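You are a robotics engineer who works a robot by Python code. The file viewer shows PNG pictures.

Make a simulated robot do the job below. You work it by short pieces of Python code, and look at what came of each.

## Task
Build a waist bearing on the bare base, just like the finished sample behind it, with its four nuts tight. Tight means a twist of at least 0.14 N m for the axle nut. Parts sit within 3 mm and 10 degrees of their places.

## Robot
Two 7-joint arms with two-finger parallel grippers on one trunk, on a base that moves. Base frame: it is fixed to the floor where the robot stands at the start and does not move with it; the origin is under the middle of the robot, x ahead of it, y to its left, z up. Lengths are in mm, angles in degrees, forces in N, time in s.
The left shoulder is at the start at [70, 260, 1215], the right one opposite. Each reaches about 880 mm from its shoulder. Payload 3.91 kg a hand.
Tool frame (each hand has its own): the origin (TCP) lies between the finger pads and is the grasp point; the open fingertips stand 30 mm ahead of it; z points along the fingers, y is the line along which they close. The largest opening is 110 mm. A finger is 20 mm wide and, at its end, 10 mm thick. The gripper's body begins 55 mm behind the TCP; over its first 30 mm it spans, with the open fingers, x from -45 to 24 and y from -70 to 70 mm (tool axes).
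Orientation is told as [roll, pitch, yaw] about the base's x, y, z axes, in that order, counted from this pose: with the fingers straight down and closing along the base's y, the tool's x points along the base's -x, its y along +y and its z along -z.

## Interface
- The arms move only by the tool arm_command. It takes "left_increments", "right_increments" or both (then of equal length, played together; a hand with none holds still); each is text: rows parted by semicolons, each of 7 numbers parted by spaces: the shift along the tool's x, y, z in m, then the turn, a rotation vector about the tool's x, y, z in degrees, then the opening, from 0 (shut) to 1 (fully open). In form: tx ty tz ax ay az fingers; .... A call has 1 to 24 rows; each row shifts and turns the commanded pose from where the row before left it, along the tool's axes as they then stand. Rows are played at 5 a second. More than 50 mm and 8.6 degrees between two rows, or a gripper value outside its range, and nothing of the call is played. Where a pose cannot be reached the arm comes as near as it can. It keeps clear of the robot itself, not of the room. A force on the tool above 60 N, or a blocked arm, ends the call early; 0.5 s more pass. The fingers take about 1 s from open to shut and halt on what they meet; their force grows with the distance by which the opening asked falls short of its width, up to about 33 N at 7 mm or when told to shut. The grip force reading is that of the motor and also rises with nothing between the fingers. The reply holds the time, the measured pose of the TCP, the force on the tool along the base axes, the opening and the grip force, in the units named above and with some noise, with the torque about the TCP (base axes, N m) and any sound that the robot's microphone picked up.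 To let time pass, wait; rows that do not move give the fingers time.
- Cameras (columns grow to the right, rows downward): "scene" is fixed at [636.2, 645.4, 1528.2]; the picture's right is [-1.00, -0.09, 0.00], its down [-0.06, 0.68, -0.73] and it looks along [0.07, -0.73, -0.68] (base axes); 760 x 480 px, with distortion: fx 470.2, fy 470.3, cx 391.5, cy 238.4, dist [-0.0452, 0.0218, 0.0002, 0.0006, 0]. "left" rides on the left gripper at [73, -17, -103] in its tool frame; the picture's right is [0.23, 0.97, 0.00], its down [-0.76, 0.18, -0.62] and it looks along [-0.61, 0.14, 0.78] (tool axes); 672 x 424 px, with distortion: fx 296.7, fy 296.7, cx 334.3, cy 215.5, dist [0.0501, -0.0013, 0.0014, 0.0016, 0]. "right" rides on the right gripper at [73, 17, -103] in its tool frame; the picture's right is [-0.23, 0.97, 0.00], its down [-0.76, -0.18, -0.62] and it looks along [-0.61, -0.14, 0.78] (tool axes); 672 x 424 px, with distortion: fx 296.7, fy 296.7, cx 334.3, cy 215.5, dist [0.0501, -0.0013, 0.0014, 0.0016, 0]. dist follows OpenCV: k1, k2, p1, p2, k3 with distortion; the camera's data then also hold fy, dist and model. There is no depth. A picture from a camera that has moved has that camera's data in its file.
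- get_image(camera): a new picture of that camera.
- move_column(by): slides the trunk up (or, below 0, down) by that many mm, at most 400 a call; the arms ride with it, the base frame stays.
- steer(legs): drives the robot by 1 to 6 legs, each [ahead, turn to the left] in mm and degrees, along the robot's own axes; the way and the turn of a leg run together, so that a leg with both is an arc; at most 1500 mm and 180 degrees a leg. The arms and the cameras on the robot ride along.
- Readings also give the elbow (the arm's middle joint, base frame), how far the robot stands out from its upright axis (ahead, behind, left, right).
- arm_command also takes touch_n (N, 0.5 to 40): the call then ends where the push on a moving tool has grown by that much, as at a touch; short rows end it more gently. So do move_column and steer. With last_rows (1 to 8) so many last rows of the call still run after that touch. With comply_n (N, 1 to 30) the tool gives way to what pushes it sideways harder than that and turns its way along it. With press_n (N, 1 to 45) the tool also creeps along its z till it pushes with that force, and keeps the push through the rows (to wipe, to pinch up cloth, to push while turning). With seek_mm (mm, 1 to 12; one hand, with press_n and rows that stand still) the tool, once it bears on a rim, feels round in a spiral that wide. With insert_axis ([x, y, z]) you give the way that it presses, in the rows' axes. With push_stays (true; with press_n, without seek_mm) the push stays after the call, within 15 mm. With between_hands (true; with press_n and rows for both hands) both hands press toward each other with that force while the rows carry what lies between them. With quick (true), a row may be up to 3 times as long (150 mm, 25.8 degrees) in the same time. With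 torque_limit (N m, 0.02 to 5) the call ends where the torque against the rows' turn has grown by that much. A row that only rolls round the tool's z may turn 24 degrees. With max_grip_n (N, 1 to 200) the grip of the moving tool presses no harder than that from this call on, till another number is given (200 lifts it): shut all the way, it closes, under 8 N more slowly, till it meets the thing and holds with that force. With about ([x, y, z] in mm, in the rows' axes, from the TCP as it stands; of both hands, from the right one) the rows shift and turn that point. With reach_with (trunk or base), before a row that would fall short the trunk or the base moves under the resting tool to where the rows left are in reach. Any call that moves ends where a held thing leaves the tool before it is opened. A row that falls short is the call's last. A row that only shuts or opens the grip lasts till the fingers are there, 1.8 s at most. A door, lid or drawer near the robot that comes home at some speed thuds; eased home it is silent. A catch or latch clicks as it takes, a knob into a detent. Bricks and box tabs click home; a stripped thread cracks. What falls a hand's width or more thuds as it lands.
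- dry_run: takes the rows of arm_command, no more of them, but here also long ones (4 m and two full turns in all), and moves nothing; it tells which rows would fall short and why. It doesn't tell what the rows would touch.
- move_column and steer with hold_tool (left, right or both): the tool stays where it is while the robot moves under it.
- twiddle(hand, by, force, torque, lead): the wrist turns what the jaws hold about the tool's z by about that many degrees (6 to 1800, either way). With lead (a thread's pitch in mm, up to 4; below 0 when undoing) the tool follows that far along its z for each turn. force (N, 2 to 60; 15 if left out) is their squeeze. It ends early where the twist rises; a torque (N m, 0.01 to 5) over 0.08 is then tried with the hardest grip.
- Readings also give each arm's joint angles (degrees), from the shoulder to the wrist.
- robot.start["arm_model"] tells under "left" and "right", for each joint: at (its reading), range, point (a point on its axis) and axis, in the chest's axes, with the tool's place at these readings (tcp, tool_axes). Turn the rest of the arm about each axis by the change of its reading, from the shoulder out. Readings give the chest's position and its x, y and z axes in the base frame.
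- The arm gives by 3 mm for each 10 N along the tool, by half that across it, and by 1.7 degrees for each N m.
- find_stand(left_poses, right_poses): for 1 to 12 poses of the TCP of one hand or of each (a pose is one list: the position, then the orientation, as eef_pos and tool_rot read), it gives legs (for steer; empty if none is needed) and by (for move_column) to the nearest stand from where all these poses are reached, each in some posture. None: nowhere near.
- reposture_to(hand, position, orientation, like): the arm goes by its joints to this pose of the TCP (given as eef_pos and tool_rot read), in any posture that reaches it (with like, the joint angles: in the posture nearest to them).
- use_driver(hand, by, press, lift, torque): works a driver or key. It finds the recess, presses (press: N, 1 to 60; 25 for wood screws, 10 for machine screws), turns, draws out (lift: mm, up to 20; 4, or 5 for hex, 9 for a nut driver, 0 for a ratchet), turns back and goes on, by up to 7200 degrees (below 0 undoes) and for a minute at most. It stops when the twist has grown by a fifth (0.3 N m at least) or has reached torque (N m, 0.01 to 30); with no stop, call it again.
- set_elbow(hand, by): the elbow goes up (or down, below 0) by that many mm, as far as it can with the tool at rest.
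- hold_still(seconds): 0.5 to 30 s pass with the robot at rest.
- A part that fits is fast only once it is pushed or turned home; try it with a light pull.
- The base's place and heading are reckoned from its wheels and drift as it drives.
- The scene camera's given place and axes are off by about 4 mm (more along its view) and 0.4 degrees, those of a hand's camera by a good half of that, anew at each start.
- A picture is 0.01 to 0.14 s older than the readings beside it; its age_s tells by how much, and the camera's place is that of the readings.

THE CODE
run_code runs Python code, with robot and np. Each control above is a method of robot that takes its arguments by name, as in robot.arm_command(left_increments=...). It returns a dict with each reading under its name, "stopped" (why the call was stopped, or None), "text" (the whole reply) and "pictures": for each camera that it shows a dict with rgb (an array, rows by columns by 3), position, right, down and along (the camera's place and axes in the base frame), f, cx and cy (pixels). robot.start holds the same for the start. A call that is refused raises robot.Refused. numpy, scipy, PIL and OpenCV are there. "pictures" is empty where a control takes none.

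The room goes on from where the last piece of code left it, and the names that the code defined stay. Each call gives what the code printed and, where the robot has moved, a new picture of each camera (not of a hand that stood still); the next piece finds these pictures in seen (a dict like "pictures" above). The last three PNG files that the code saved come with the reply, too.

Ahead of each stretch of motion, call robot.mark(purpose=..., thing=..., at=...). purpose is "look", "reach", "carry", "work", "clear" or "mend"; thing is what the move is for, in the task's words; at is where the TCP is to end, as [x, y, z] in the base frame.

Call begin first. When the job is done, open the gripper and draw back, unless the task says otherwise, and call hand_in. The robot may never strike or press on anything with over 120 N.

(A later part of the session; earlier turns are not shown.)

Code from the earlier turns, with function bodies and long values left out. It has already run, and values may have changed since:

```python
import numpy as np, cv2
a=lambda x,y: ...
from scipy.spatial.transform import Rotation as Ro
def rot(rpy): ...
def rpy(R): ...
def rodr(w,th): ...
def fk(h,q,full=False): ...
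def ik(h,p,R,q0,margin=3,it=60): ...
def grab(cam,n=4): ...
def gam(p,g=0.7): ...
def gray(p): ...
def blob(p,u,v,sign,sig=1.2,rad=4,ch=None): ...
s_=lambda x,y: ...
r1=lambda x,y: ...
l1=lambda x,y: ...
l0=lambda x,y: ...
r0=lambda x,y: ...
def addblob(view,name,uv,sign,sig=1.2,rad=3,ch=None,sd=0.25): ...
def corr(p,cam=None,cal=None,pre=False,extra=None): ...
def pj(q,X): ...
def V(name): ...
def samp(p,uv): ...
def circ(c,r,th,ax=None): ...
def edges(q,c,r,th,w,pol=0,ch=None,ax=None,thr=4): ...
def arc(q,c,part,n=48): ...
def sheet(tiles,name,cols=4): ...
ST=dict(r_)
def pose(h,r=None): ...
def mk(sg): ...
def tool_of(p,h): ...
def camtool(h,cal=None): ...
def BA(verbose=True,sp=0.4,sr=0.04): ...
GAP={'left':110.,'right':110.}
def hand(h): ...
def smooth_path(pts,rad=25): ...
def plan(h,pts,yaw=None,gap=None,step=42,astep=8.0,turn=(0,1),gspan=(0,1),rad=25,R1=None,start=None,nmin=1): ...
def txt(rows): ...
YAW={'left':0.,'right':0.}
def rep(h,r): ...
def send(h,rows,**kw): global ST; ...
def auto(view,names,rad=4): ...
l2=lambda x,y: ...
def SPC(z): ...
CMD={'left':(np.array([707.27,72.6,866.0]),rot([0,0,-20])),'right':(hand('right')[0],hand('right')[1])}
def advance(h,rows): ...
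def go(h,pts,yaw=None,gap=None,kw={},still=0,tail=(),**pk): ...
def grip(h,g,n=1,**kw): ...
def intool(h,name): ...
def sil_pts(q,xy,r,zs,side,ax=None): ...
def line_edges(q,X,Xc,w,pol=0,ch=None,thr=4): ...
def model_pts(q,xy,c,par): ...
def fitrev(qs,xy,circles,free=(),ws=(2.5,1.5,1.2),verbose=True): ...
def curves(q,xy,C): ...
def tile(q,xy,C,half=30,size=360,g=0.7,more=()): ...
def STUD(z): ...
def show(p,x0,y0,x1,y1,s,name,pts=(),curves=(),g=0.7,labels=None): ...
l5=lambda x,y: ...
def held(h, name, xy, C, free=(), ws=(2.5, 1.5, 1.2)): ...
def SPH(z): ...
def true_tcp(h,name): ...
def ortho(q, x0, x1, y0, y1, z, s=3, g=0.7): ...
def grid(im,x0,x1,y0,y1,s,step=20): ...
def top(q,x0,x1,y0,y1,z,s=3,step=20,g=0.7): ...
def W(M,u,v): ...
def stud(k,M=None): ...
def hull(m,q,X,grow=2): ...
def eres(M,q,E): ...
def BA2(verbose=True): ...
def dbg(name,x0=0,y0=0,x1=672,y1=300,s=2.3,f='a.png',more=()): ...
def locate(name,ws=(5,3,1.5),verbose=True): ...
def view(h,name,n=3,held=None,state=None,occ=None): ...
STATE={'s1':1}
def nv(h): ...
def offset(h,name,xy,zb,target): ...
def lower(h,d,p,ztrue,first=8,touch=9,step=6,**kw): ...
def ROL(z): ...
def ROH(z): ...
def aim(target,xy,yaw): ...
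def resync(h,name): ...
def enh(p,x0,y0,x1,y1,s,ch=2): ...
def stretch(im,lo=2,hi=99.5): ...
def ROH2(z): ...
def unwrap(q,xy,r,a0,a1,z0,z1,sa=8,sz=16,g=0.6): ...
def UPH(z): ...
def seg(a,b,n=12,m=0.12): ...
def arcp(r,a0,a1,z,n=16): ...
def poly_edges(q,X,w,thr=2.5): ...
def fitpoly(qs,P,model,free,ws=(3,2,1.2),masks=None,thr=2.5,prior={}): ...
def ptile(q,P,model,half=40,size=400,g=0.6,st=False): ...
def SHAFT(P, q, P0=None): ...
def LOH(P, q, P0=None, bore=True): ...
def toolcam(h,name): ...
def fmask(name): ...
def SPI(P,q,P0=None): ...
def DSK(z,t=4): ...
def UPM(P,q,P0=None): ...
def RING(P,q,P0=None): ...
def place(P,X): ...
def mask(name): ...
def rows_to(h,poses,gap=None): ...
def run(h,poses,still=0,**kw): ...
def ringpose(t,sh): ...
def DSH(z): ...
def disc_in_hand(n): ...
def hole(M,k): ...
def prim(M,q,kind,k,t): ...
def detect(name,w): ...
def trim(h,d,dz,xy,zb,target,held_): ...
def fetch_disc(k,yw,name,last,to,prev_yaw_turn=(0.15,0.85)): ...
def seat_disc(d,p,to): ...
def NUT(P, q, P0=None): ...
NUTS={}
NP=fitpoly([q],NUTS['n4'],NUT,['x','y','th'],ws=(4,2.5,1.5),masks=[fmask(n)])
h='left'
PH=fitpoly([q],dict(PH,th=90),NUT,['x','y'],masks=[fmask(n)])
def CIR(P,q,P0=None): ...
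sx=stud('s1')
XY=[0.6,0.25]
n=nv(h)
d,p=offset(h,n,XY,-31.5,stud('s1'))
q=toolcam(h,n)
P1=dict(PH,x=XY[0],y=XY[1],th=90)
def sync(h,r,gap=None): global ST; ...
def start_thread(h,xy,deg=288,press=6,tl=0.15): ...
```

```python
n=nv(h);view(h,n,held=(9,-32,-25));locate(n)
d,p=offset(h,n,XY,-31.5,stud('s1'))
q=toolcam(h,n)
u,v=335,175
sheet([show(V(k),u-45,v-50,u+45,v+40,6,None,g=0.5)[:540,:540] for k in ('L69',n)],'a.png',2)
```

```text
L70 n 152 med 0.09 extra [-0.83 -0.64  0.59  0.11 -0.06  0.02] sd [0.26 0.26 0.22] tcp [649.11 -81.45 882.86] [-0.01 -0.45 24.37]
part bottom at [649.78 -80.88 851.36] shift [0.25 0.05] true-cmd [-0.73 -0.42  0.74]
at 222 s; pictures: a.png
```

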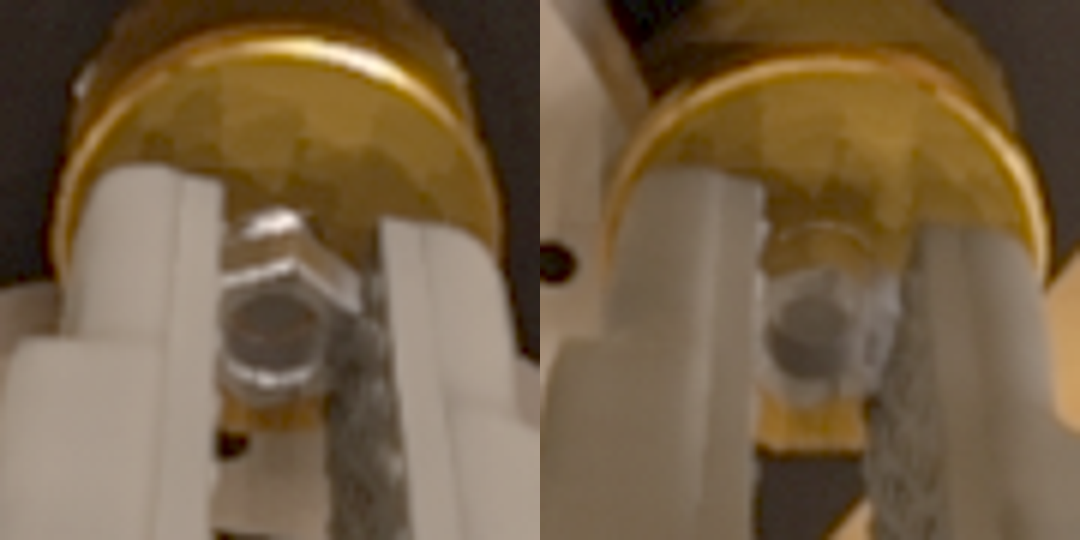

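```python
r=robot.twiddle(hand=h,by=720,force=15,torque=0.2,lead=1.25)
y=sync(h,r,r['left_finger_gap']);print(r['text'])
n=nv(h);view(h,n,held=(9,-32,-25));locate(n)
d,p=offset(h,n,[0,0],-31.5,stud('s1'))
sheet([show(V(k),u-45,v-50,u+45,v+40,6,None,g=0.5)[:540,:540] for k in ('L70',n)],'a.png',2)
```

```text
time_s: 265.9
left_eef_pos: [650.0, -80.7, 879.1]
left_tool_rot: [-0.3, -0.5, 24.1]
left_force: [0.5, -0.2, 0.5]
left_mean force: [0.21, 0.33, 0.31]
left_ft_torque: [-0.01, -0.04, 0.01]
left_finger_gap: 21.5
left_gripper_force: 0.1
left_joint angles: [91.0, 2.7, -105.9, 108.9, -74.7, -4.7, -140.5]
left_elbow: [688.7, 139.7, 1211.8]
right_eef_pos: [648.0, -490.6, 984.2]
right_tool_rot: [-0.3, 0.1, -150.2]
right_force: [0.1, 0.1, -0.3]
right_mean force: [-0.27, -0.08, -0.21]
right_ft_torque: [0.01, 0.01, -0.01]
right_finger_gap: 35.4
right_gripper_force: 0.0
right_joint angles: [117.9, 58.5, -121.0, 126.8, -75.9, 7.4, -54.5]
right_elbow: [511.6, -673.3, 1302.2]
trunk travel left (down, up): [-723.0, 217.0]
robot x, y, heading: [237.0, -108.0, 0.0]
stands out: [511.0, 284.0, 326.0, 645.0]
chest position: [239.2, -109.5, 1213.6]
chest axes: [[1.0, 0.0005, -0.0002], [-0.0005, 1.0, 0.0002], [0.0002, -0.0002, 1.0]]
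fingers rolled: 720.0
strokes: 5
L71 n 161 med 0.10 extra [ 0.39 -0.63  0.96  0.2  -0.11 -0.05] sd [0.26 0.25 0.23] tcp [649.75 -81.33 880.19] [-0.19 -0.62 23.97]
part bottom at [650.1  -81.28 848.69] shift [-0.06  0.46] true-cmd [ 0.62 -0.32  1.23]
at 266 s; pictures: scene, left, a.png
```

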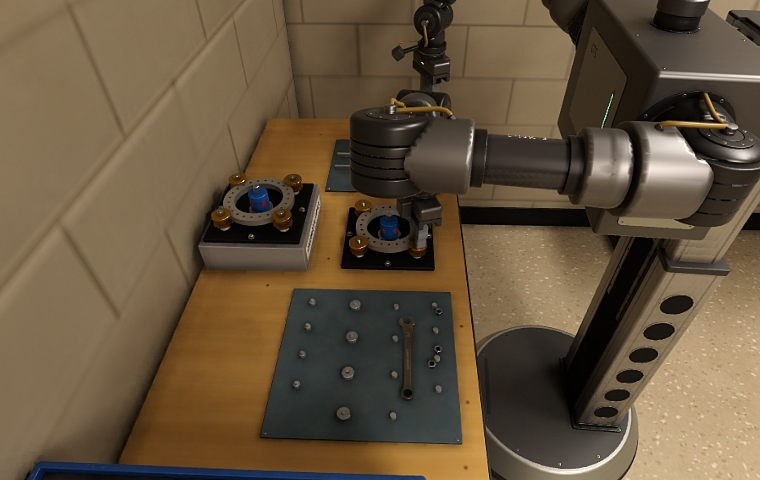

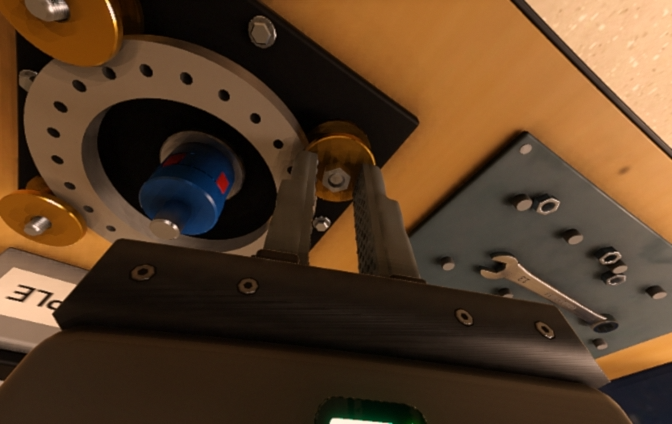

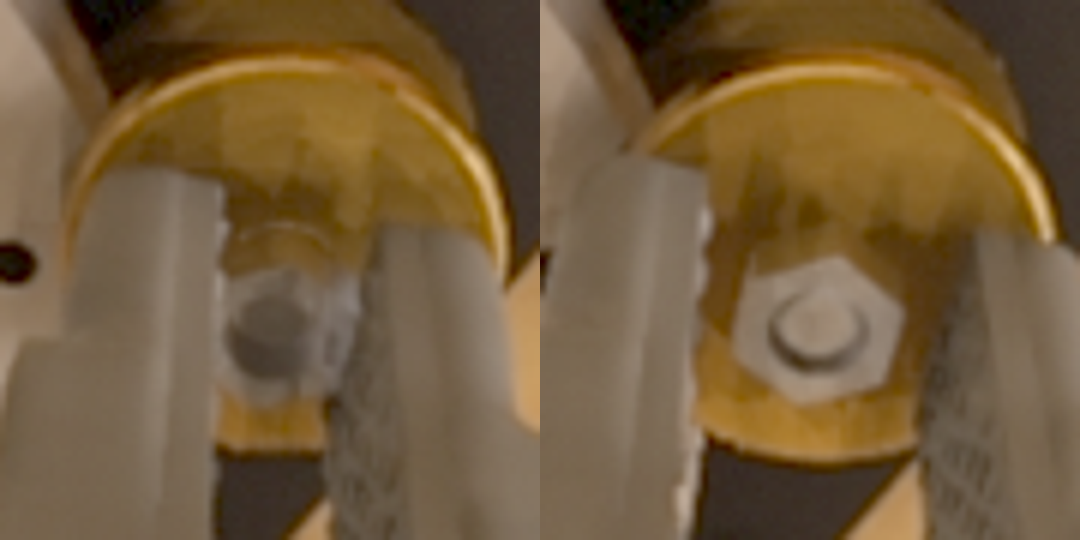

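```python
def roll_rows(deg,g):
    k=int(np.ceil(abs(deg)/23.9));return [np.r_[0,0,0,0,0,deg/k,g/110]]*k
def raw(h,rows,**kw):
    global ST
    r=robot.arm_command(**{h+'_increments':txt(rows)},**kw);ST=r;return r
def short(h,r,tag=''):
    print(tag,'t',r['time_s'],r[h+'_eef_pos'],r[h+'_tool_rot'],'F',r[h+'_force'],'T',r[h+'_ft_torque'],'gap',r[h+'_finger_gap'],'q7',r[h+'_joint angles'][6],'stop:',r['stopped'])
def stroke(h,back=300,fwd=300,dz=1.0,dxy=(0,0),opened=False,tl=0.12,g=21.5):
    rows=[] if opened else [np.r_[np.zeros(6),g/110]]
    rows+=roll_rows(-back,g)+[np.r_[dxy[0]/1000,dxy[1]/1000,dz/1000,0,0,0,g/110],np.zeros(7)]
    r=raw(h,rows);short(h,r,'regrip')
    if r['stopped'] or not 11.3<r[h+'_finger_gap']<13.2: sync(h,r,0);return r,False
    r=raw(h,roll_rows(fwd,0),torque_limit=tl);short(h,r,'turn  ');sync(h,r,0)
    return r,not r['stopped']
r,ok=stroke(h,dz=0.2,opened=True)
if ok: r,ok=stroke(h,dz=1.0)
n=nv(h);view(h,n,held=(9,-32,-25));locate(n)
d,p=offset(h,n,[0,0],-30,stud('s1'))
sheet([show(V(k),u-45,v-50,u+45,v+40,6,None,g=0.5)[:540,:540] for k in ('L71',n)],'a.png',2)
```

```text
regrip t 269.6 [649.8, -80.7, 878.9] [0.5, -0.7, -35.9] F [-1.6, -0.5, -0.2] T [0.0, 0.06, -0.01] gap 12.2 q7 159.9 stop: None
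turn   t 272.7 [650.0, -80.6, 879.8] [-0.4, -0.4, 24.1] F [-0.7, 0.4, -0.4] T [0.04, 0.0, 0.03] gap 12.1 q7 -134.6 stop: None
regrip t 276.9 [650.0, -81.9, 878.3] [0.4, -0.4, -35.7] F [0.9, -0.3, -0.4] T [-0.01, 0.01, -0.01] gap 12.1 q7 160.0 stop: None
turn   t 280.0 [650.6, -79.8, 878.3] [-0.3, -0.4, 24.2] F [0.0, -0.8, -0.1] T [0.02, -0.02, 0.02] gap 12.1 q7 -134.1 stop: None
L72 n 150 med 0.10 extra [ 0.8   0.51  0.48  0.14 -0.16  0.05] sd [0.26 0.26 0.22] tcp [650.09 -80.92 877.68] [-0.21 -0.52 24.13]
part bottom at [650.38 -80.91 847.68] shift [-0.35  0.08] true-cmd [1.05 0.82 0.76]
at 280 s; pictures: scene, left, a.png
```

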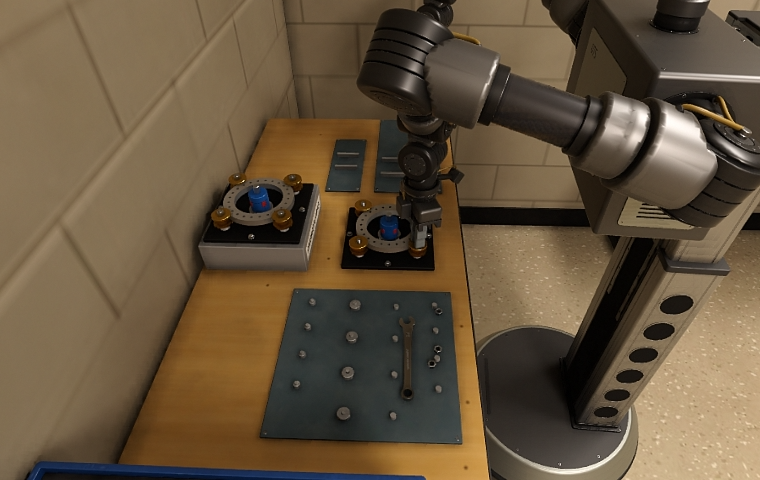

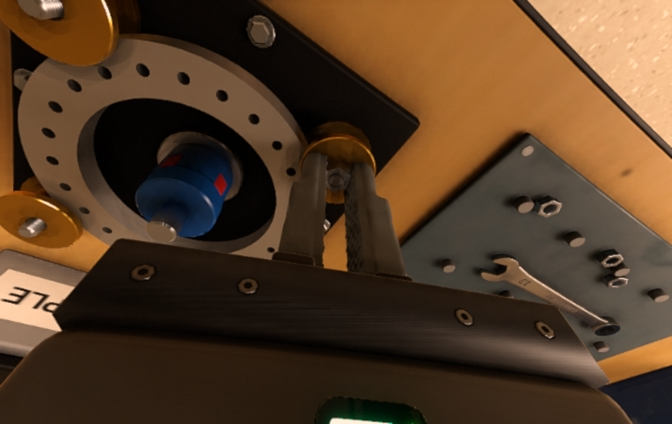

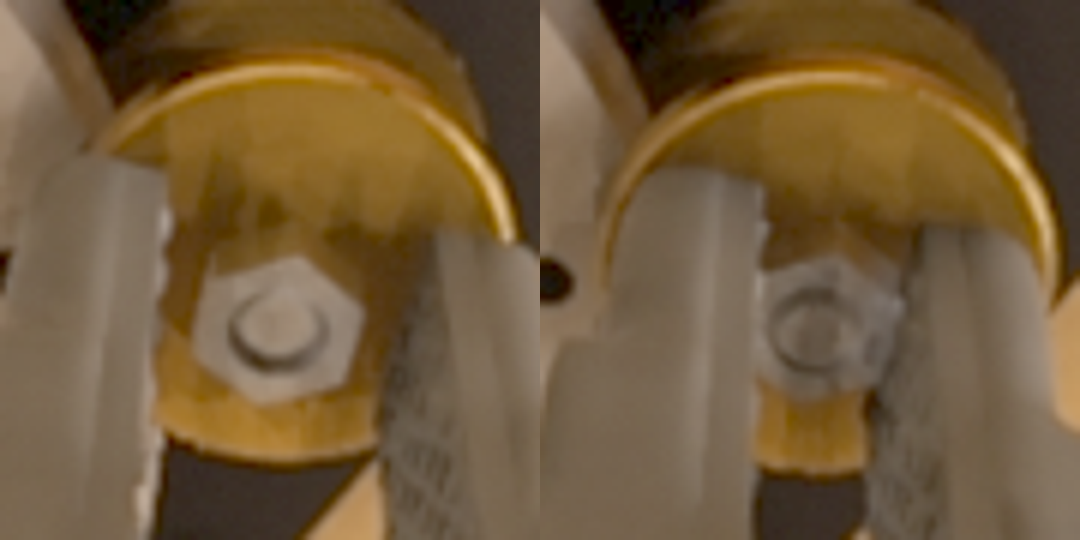

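```python
r,ok=stroke(h,dz=0.5)
if ok: r,ok=stroke(h,dz=0.3)
print(r['text'])
n=nv(h);view(h,n,held=(9,-32,-25));locate(n)
d,p=offset(h,n,[0,0],-30,stud('s1'))
sheet([show(V(k),u-45,v-50,u+45,v+40,6,None,g=0.5)[:540,:540] for k in ('L72',n)],'a.png',2)
```

```text
regrip t 284.1 [648.8, -81.0, 877.9] [0.5, -0.7, -35.8] F [-0.3, -1.7, 0.1] T [-0.12, -0.02, 0.01] gap 12.2 q7 159.8 stop: None
turn   t 286.8 [648.8, -81.3, 877.7] [-0.3, 0.0, 104.0] F [-0.7, 0.5, -0.5] T [-0.08, 0.05, -0.03] gap 12.1 q7 -55.9 stop: stopped in row 11 (left hand): the torque grew by the amount asked; the commanded pose is now the measured one
time_s: 286.8
left_eef_pos: [648.8, -81.3, 877.7]
left_tool_rot: [-0.3, 0.0, 104.0]
left_force: [-0.7, 0.5, -0.5]
left_ft_torque: [-0.08, 0.05, -0.03]
left_finger_gap: 12.1
left_gripper_force: 32.7
left_joint angles: [103.6, -4.5, -127.0, 110.0, -50.1, 0.6, -55.9]
left_elbow: [676.8, 96.2, 1293.2]
right_eef_pos: [648.0, -490.5, 984.3]
right_tool_rot: [-0.2, 0.1, -150.2]
right_force: [0.4, 0.0, 0.1]
right_ft_torque: [0.02, 0.02, 0.0]
right_finger_gap: 35.4
right_gripper_force: 0.0
right_joint angles: [115.6, 58.7, -120.3, 126.5, -75.6, 5.8, -54.7]
right_elbow: [512.2, -681.8, 1306.9]
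left joints allow a turn about the tool's z of: [120.0, -230.0]
trunk travel left (down, up): [-734.0, 206.0]
robot x, y, heading: [237.0, -108.0, 0.0]
stands out: [509.0, 284.0, 323.0, 646.0]
chest position: [239.1, -108.1, 1223.6]
chest axes: [[1.0, 0.0004, -0.0002], [-0.0004, 1.0, 0.0], [0.0002, 0.0, 1.0]]
stopped in row 11 (left hand): the torque grew by the amount asked; the commanded pose is now the measured one
L73 n 119 med 0.11 extra [-0.12 -0.2  -0.16 -0.    0.03  0.01] sd [0.27 0.21 0.15] tcp [649.96 -80.54 877.78] [ -0.29  -0.03 103.8 ]
part bottom at [650.11 -80.49 847.78] shift [-0.07 -0.34] true-cmd [-0.19 -0.21 -0.15]
at 287 s; pictures: scene, left, a.png
```

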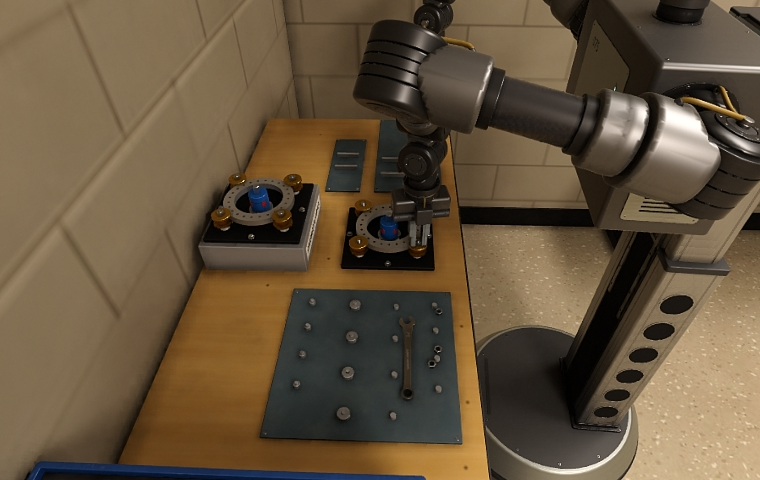

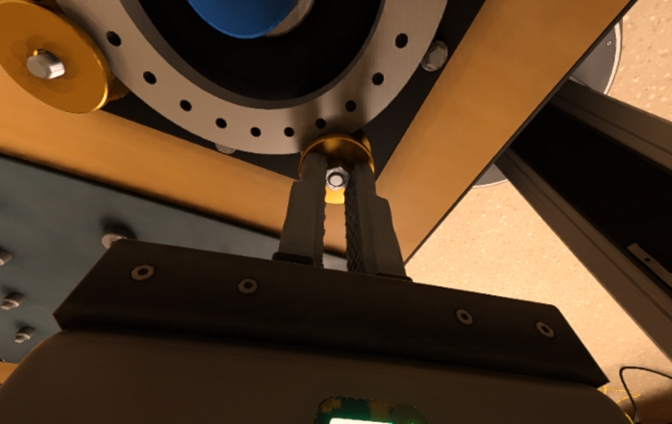

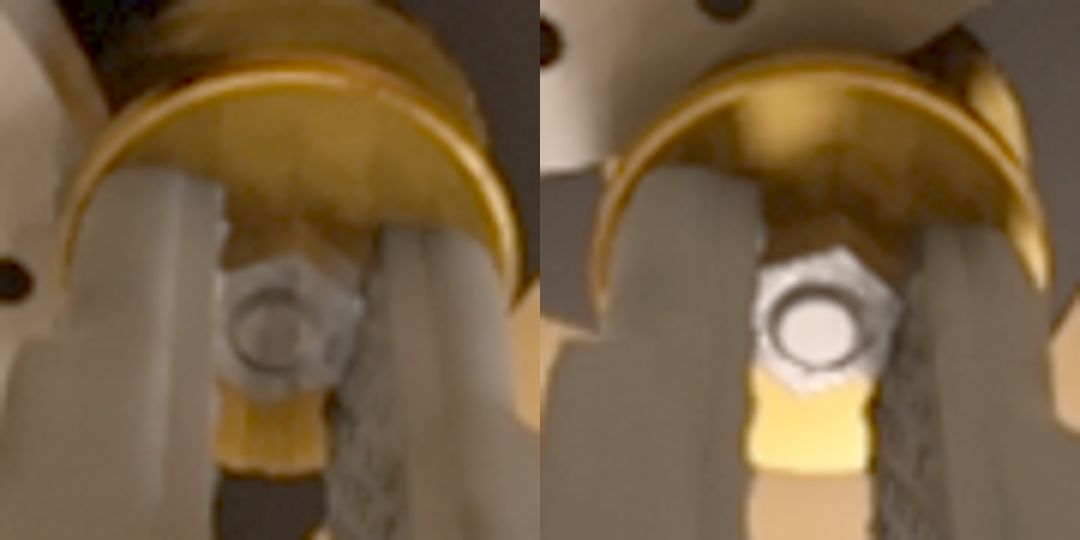

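```python
r=raw(h,[np.r_[0,0,0,0,0,2.0,0]]*20,torque_limit=0.22);short(h,r,'tighten');sync(h,r,0)
print([l for l in r['text'].split('\n') if not l.startswith(('left_','right_','chest'))])
n=nv(h);view(h,n,held=(9,-32,-25));locate(n)
sheet([show(V(k),u-25,v-25,u+25,v+25,10,None,g=0.6)[:500,:500] for k in ('L73',n)],'a.png',2)
```

```text
tighten t 292.6 [649.2, -81.3, 877.6] [-0.2, 0.0, 77.3] F [0.0, -0.3, -0.2] T [0.06, 0.05, 0.03] gap 12.2 q7 -82.3 stop: stopped in row 16 (left hand): the torque grew by the amount asked; the commanded pose is now the measured one
['time_s: 292.6', "left joints allow a turn about the tool's z of: [90.0, -260.0]", 'trunk travel left (down, up): [-731.0, 209.0]', 'robot x, y, heading: [237.0, -108.0, 0.0]', 'stands out: [508.0, 284.0, 323.0, 646.0]', 'stopped in row 16 (left hand): the torque grew by the amount asked; the commanded pose is now the measured one']
L74 n 143 med 0.11 extra [-0.22  0.5  -0.07  0.02 -0.13 -0.04] sd [0.3  0.22 0.19] tcp [650.15 -80.66 877.46] [-0.23 -0.08 77.18]
at 293 s; pictures: scene, left, a.png
```

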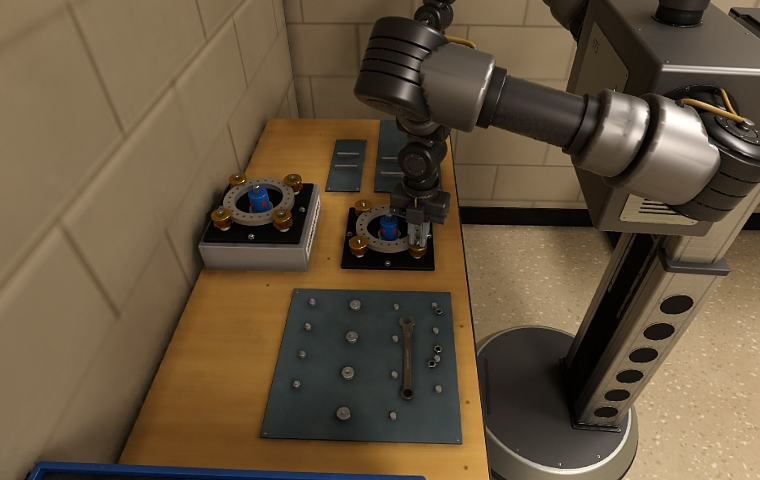

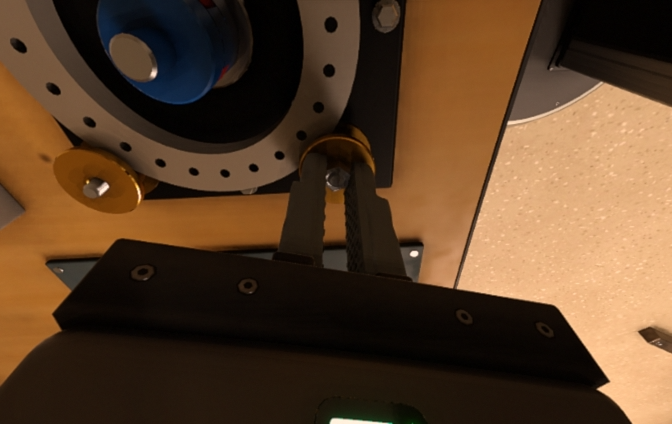

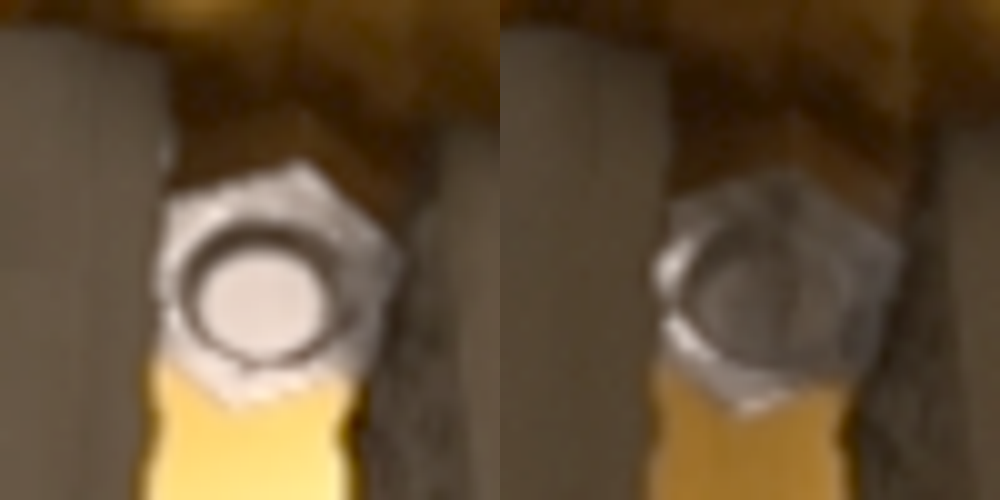

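```python
r=raw(h,[np.r_[0,0,0,0,0,2.0,0]]*3+[np.zeros(7)]*2);short(h,r,'check');sync(h,r,0)
print(r['text'])
g=robot.get_image(camera='left');print(g['text'][:400],[k for k in g])
```

```text
check t 293.6 [649.3, -81.4, 877.6] [0.0, 0.0, 71.5] F [-1.6, 0.7, -0.3] T [-0.04, -0.07, 0.19] gap 12.2 q7 -88.0 stop: None
time_s: 293.6
left_eef_pos: [649.3, -81.4, 877.6]
left_tool_rot: [0.0, 0.0, 71.5]
left_force: [-1.6, 0.7, -0.3]
left_mean force: [-0.93, 0.24, 0.39]
left_ft_torque: [-0.04, -0.07, 0.19]
left_finger_gap: 12.2
left_gripper_force: 32.9
left_joint angles: [104.8, -4.9, -128.1, 110.1, -48.4, 1.4, -88.0]
left_elbow: [676.6, 97.3, 1298.2]
right_eef_pos: [647.9, -490.6, 984.2]
right_tool_rot: [-0.2, 0.1, -150.2]
right_force: [-1.0, -0.3, 1.1]
right_mean force: [-0.18, -0.1, -0.16]
right_ft_torque: [0.03, -0.01, -0.01]
right_finger_gap: 35.4
right_gripper_force: 0.1
right_joint angles: [115.9, 58.7, -120.2, 126.6, -75.9, 6.2, -54.7]
right_elbow: [511.4, -676.3, 1303.0]
left joints allow a turn about the tool's z of: [90.0, -260.0]
trunk travel left (down, up): [-731.0, 209.0]
robot x, y, heading: [237.0, -108.0, 0.0]
stands out: [508.0, 284.0, 323.0, 646.0]
chest position: [238.2, -108.8, 1221.7]
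chest axes: [[1.0, 0.0005, -0.0001], [-0.0005, 1.0, 0.0002], [0.0001, -0.0002, 1.0]]
taken ['stopped', 'text', 'taken', 'pictures']
at 294 s; pictures: scene, left
```

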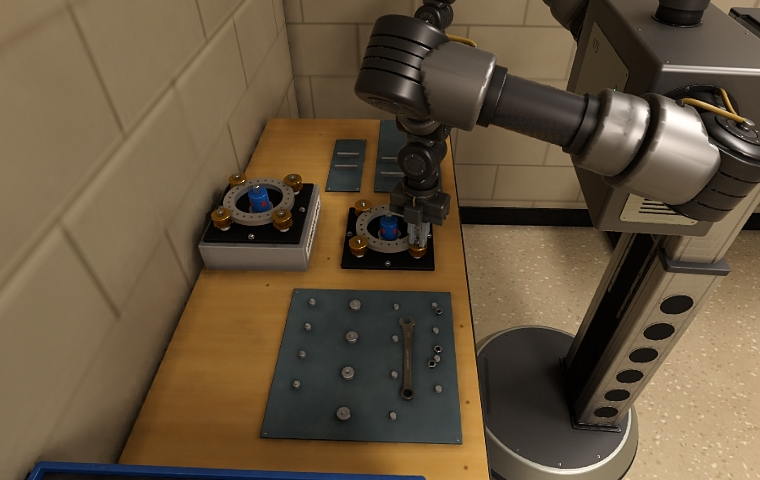

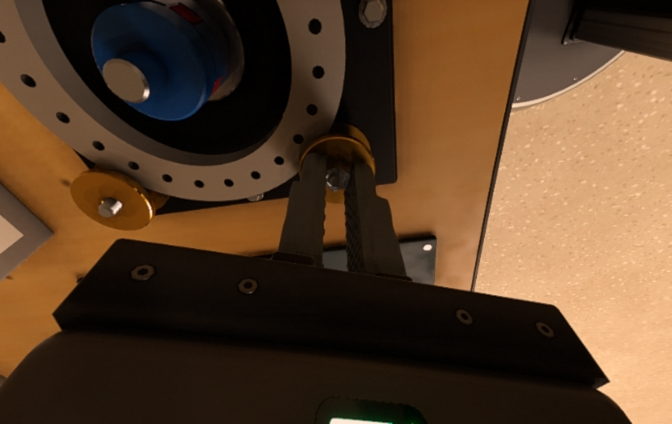

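```python
r=raw(h,[np.r_[0,0,0,0,0,2.5,0]]*4+[np.zeros(7)]*2);short(h,r,'check');sync(h,r,0)
for i in range(2):
    r=robot.hold_still(seconds=0.5);short(h,r,'hold')
ST=r
n=nv(h);view(h,n,held=(9,-32,-25));locate(n)
sheet([show(V(k),u-25,v-25,u+25,v+25,10,None,g=0.6)[:500,:500] for k in ('L74',n)],'a.png',2)
```

```text
check t 294.9 [650.9, -80.8, 877.6] [0.0, 0.0, 61.9] F [0.1, 0.5, 0.6] T [0.09, 0.05, 0.14] gap 12.6 q7 -97.4 stop: None
hold t 295.4 [650.9, -80.8, 877.6] [0.0, -0.1, 61.8] F [0.2, -0.1, 1.2] T [0.05, 0.06, 0.1] gap 12.6 q7 -97.5 stop: None
hold t 295.9 [650.9, -80.8, 877.6] [0.0, 0.0, 61.8] F [0.0, 0.0, 0.1] T [0.04, 0.03, 0.05] gap 12.6 q7 -97.5 stop: None
L75 n 138 med 0.10 extra [ 0.84  0.18 -0.87  0.04 -0.17  0.1 ] sd [0.28 0.26 0.25] tcp [650.25 -80.74 877.2 ] [-0.12 -0.16 61.68]
at 296 s; pictures: scene, left, a.png
```

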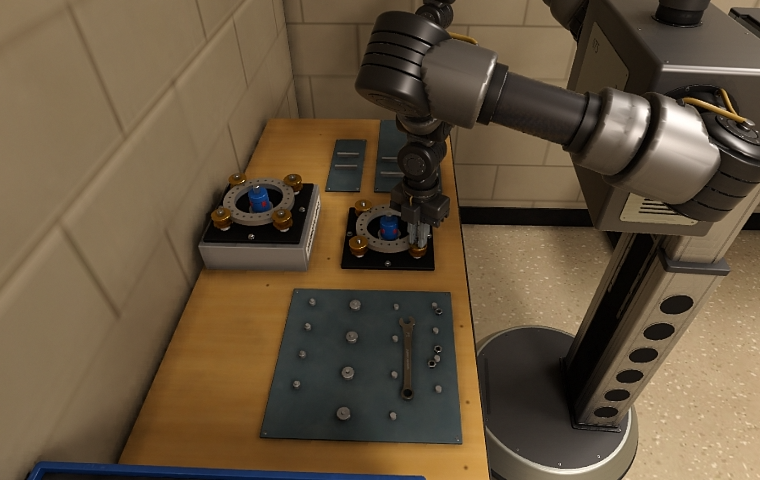

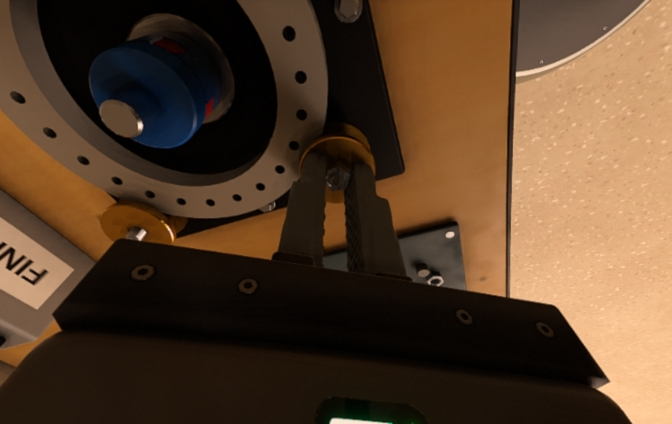

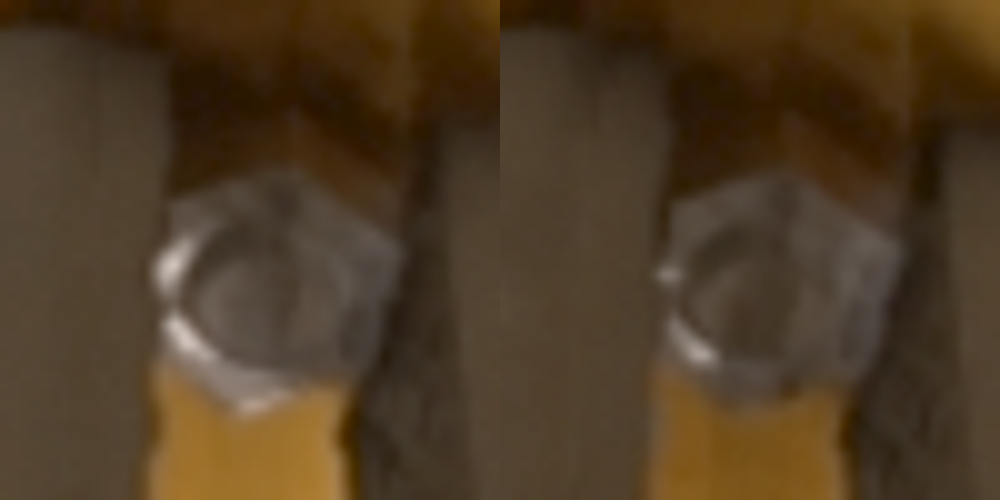

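```python
STATE['s1']=4
YAW[h]=rpy(CMD[h][1])[2]-360;GAP[h]=24
def nut_target(N,th,off):
    yaw=th-90;ex=np.array([np.cos(np.radians(yaw)),np.sin(np.radians(yaw))]);return np.array([N['x'],N['y']])-off*ex,yaw
t,yw=nut_target(NUTS['n1'],11.3,2.5);print(t,yw,YAW[h])
c0=CMD[h][0]
pts=[[c0[0],c0[1],903],[t[0]+8,t[1]-20,895],[t[0],t[1],875],[t[0],t[1],855]]
rows,_,_=plan(h,pts,yaw=yw,gap=24,start=CMD[h],rad=14,astep=20,step=35)
dr=robot.dry_run(left_increments=txt(rows));print(len(rows),dr['text'])
P=c0.copy();R=CMD[h][1].copy()
for rw in rows:
    P=P+R@rw[:3]*1000;R=R@Ro.from_rotvec(np.radians(rw[3:6])).as_matrix();print(P,rpy(R))
```

```text
[598.6  71.8] -78.7 -298.3318496838906
11 every row is in reach
[649.2 -81.1 888.7] [ 0.  -0.  81.6]
[647.8 -76.6 900.5] [  0.   -0.  101.6]
[642.5 -60.2 901.7] [  0.   -0.  121.6]
[635.7 -39.1 900.5] [  0.   -0.  141.5]
[627.9 -14.6 899. ] [  0.   -0.  161.5]
[619.6  11.2 897.4] [   0.    -0.  -178.5]
[611.7  35.7 896. ] [   0.    -0.  -158.6]
[604.9  55.7 890.1] [   0.    -0.  -138.6]
[600.2  67.6 878.1] [   0.    -0.  -118.6]
[598.6  71.8 865.8] [  0.   -0.  -98.7]
[598.6  71.8 855. ] [ -0.    0.  -78.7]
at 296 s; pictures: scene
```

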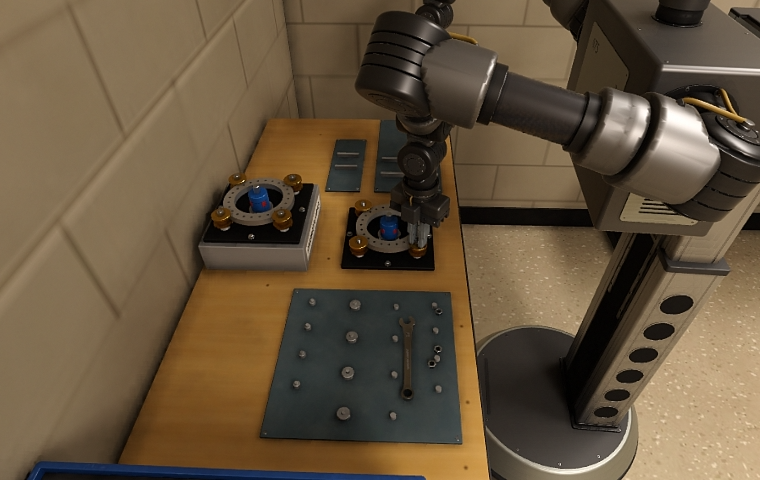

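```python
robot.mark(purpose='clear',thing='first nut',at=[650,-81,890])
r=raw(h,[np.r_[np.zeros(6),24/110]]);short(h,r,'open')
assert r['left_finger_gap']>21
robot.mark(purpose='reach',thing='second nut',at=[float(t[0]),float(t[1]),836.3])
r=go(h,pts,yaw=yw,gap=24,rad=14,astep=20,step=35,still=1,kw=dict(quick=True))
n=nv(h);view(h,n)
NP=fitpoly([V(n)],NUTS['n1'],NUT,['x','y','th'],masks=[fmask(n)])
PG=dict(x=608.2,y=55,z=811.5,th=0,r=5)
sheet([ptile(V(n),NP,NUT,40,560),ptile(V(n),PG,CIR,40,560)],'a.png',2);print(true_tcp(h,n)[0])
```

```text
open t 296.9 [651.2, -81.1, 877.5] [0.0, -0.1, 61.3] F [0.6, -0.6, -0.3] T [-0.01, -0.02, 0.0] gap 24.2 q7 -98.0 stop: None
left t 299.7 cam-tcp [597.97  73.32 853.77] [  0.15  -0.33 -78.94] | read [598.5, 73.5, 854.2] F [-0.1, -0.3, -0.1] T [-0.02, -0.01, -0.01] gap 24.2 grip 0.0 q [96, 21, -125, 130, -60, -17, 114] stopped: None
    ["left joints allow a turn about the tool's z of: [280.0, -50.0]"]
{'x': 598.27, 'y': 68.51, 'z': 811.0, 'th': 13.05, 'a': 6.62, 'r': 4.22} med 0.20 n 69
[598.2  73.4 854. ]
at 300 s; pictures: scene, left, a.png
```

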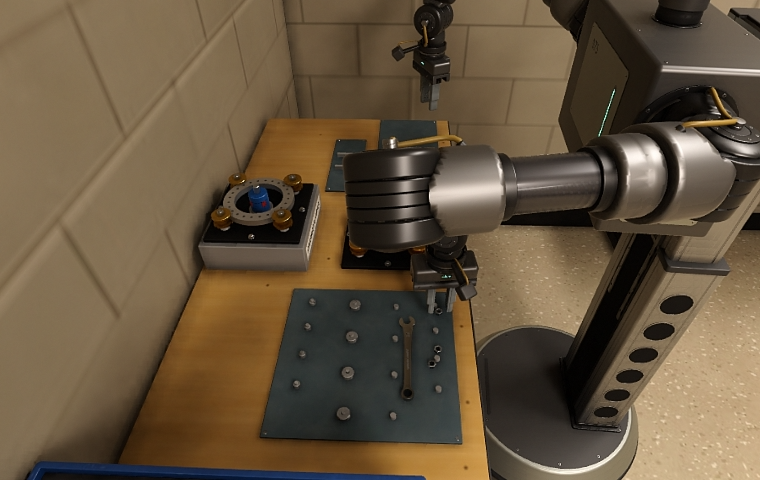

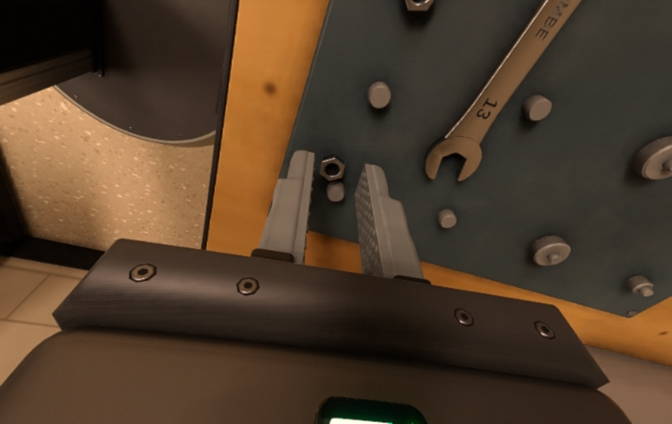

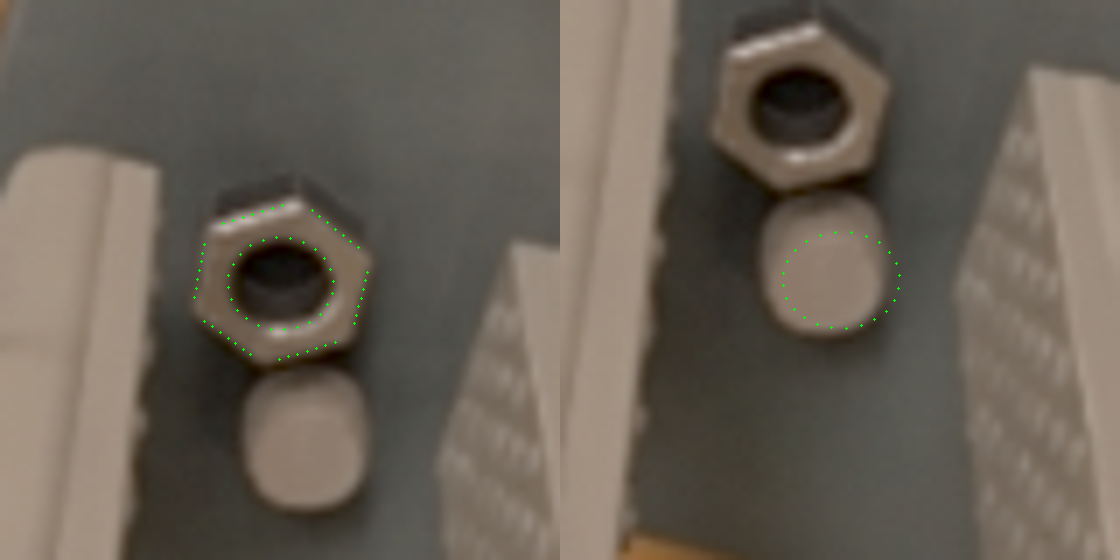

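```python
def grab_nut(h,n,NP,th,off,k=0.8,z=836.3):
    p,R=true_tcp(h,n);c0=CMD[h][0]
    t,yw=nut_target(NP,th,off);d=np.r_[(t-p[:2])*k,z-p[2]];print('shift',d,'yaw',yw)
    r=go(h,[c0+[d[0],d[1],-8],c0+d],yaw=yw+0.3,step=7,rad=3,tail=[0],kw=dict(touch_n=8))
    n=nv(h);view(h,n);q=toolcam(h,n)
    PH=fitpoly([q],dict(NP,x=off,y=0.25,z=-25.3,th=90),NUT,['x'],masks=[fmask(n)])
    sheet([ptile(q,PH,NUT,22,500),ptile(q,PH,lambda P,q:[],22,500)],'a.png',2)
    return n,PH
n,PH=grab_nut(h,n,NP,12.7,2.2)
```

```text
shift [ -0.4  -2.2 -17.7] yaw -77.3
left t 301.4 cam-tcp [599.63  69.76 836.93] [  0.02  -0.26 -77.58] | read [599.3, 69.8, 836.4] F [-0.6, -0.6, 0.2] T [0.01, 0.0, -0.01] gap 12.1 grip 32.7 q [93, 21, -126, 128, -60, -18, 114] stopped: None
    ["left joints allow a turn about the tool's z of: [280.0, -50.0]"]
{'x': 2.06, 'y': 0.25, 'z': -25.3, 'th': 90, 'a': 6.62, 'r': 4.22} med 0.08 n 9
at 301 s; pictures: scene, left, a.png
```

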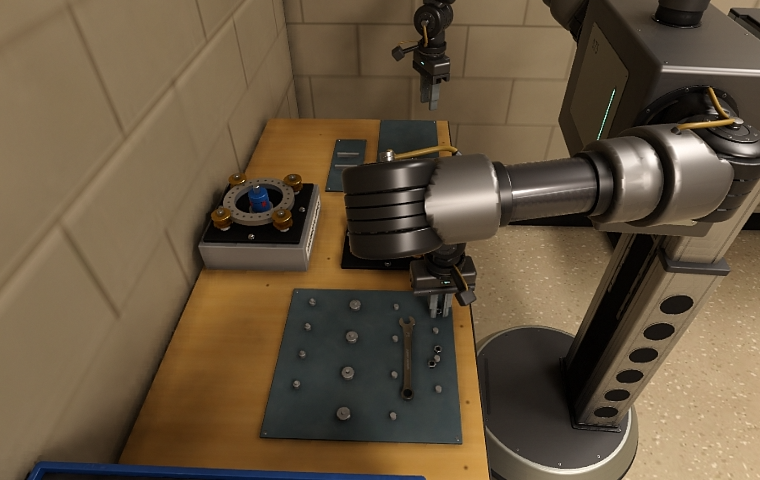

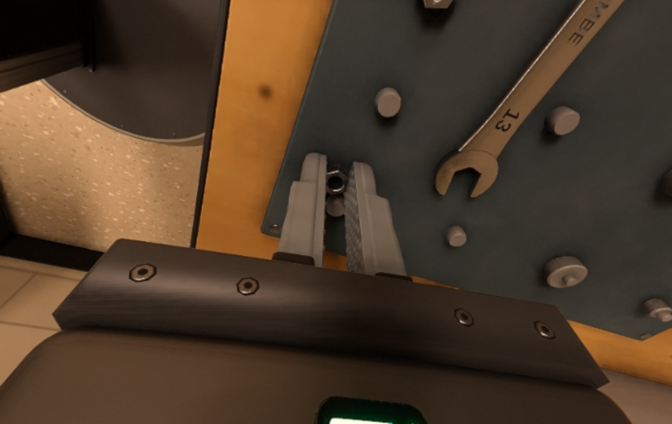

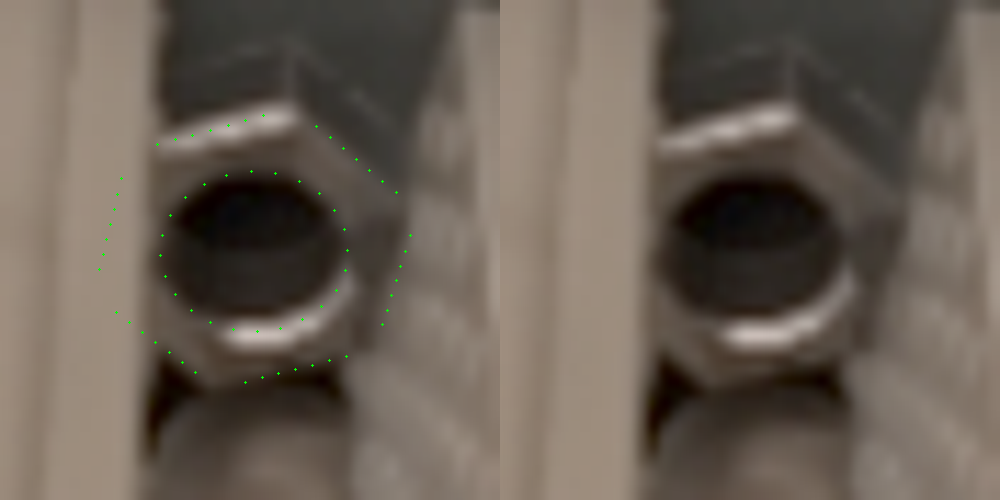

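```python
XY=[2.2,0.25];K='s2';yw=-15
t=aim(stud(K),XY,yw);c0=CMD[h][0]
pts=[[c0[0]+1,c0[1],872],[690,0,900],[t[0],t[1],904],[t[0],t[1],894]]
rows,_,_=plan(h,pts,yaw=yw,start=CMD[h],rad=22)
dr=robot.dry_run(left_increments=txt(rows));print(len(rows),dr['text'])
assert 'every row' in dr['text']
robot.mark(purpose='carry',thing='second nut',at=[float(t[0]),float(t[1]),884])
r=go(h,pts,yaw=yw,rad=22,still=1)
def look_nut(h,K,XY,zb=-31.7):
    n=nv(h);view(h,n,held=(9,-32,-25));locate(n)
    d,p=offset(h,n,XY,zb,stud(K));q=toolcam(h,n);sx=stud(K)
    def AX(P,q,P0=None): return [arcp(3.3,0,345,0,24),arcp(4,0,345,-7.9,24)]
    sheet([ptile(q,dict(PH,x=XY[0],y=XY[1],th=90),NUT,30,500),ptile(V(n),dict(x=sx[0],y=sx[1],z=853.4,th=0),AX,30,500)],'a.png',2)
    return n,d,p
n,d,p=look_nut(h,K,XY)
```

```text
10 every row is in reach
left t 304.1 cam-tcp [773.45 -71.79 893.47] [  0.05  -0.51 -15.35] | read [774.4, -71.6, 892.9] F [0.2, -0.2, 1.0] T [-0.02, 0.01, 0.0] gap 12.0 grip 32.9 q [97, 1, -115, 83, -66, 9, 157] stopped: None
    ["left joints allow a turn about the tool's z of: [340.0, -20.0]"]
L78 n 152 med 0.08 extra [ 0.58 -0.11  0.39 -0.06 -0.04 -0.04] sd [0.27 0.31 0.22] tcp [774.11 -72.05 893.91] [  0.01  -0.56 -15.38]
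part bottom at [776.6  -72.47 862.24] shift [-1.66 -0.03] true-cmd [ 1.36  0.12 -0.09]
at 304 s; pictures: scene, left, a.png
```

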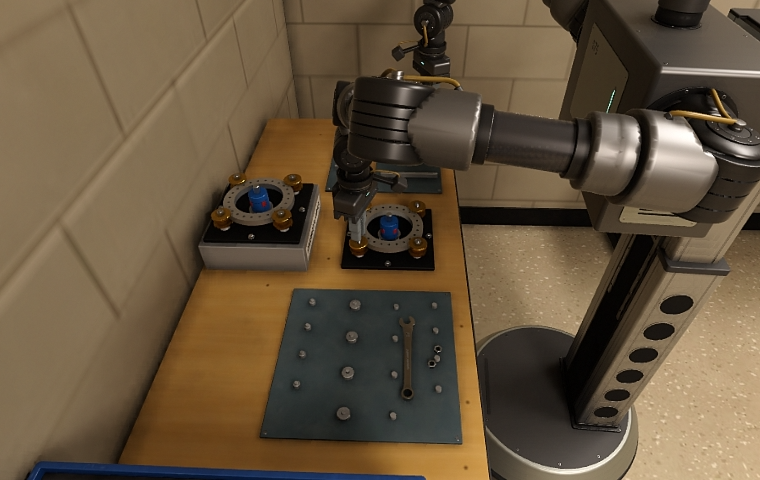

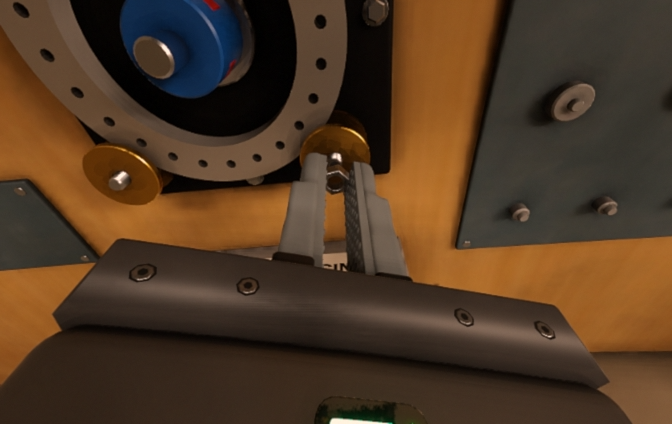

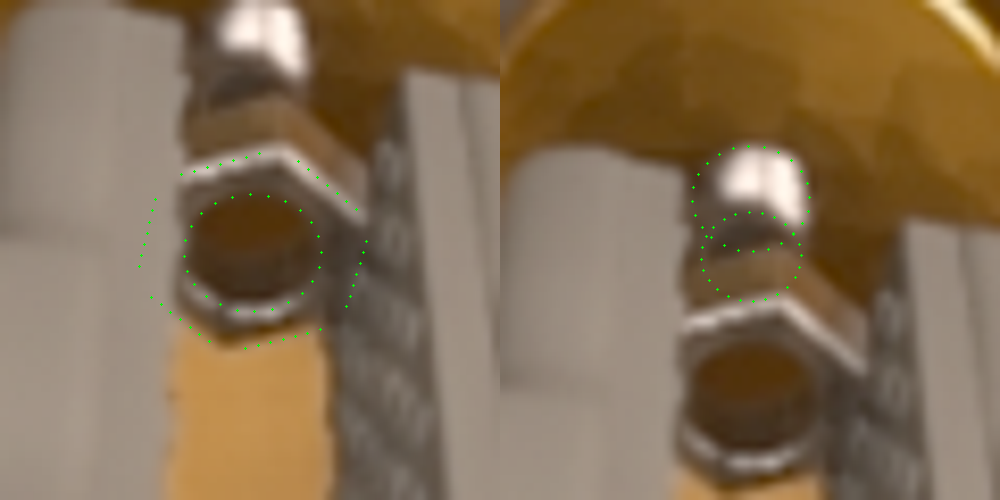

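```python
r=lower(h,d*0.88,p,882.0,first=4,touch=4,step=2.5)
n,d,p=look_nut(h,K,XY)
```

```text
left t 306.2 cam-tcp [773.34 -72.71 883.01] [  0.13  -0.6  -15.51] | read [773.0, -72.3, 882.9] F [0.2, 0.3, 0.6] T [0.04, 0.0, 0.0] gap 12.0 grip 32.8 q [96, 1, -116, 83, -65, 8, 157] stopped: stopped in row 7 (left hand): the force on the tool changed by as much as was asked; the commanded pose now lies on the row's line, as far along as the tool got
    ["left joints allow a turn about the tool's z of: [340.0, -20.0]", "stopped in row 7 (left hand): the force on the tool changed by as much as was asked; the commanded pose now lies on the row's line, as far along as the tool got"]
L79 n 141 med 0.11 extra [-1.19  0.82  0.73 -0.08  0.02  0.07] sd [0.24 0.33 0.21] tcp [772.13 -71.94 883.72] [  0.05  -0.61 -15.44]
part bottom at [774.65 -72.35 852.04] shift [ 0.29 -0.15] true-cmd [-1.21  0.77  0.71]
at 306 s; pictures: scene, left, a.png
```

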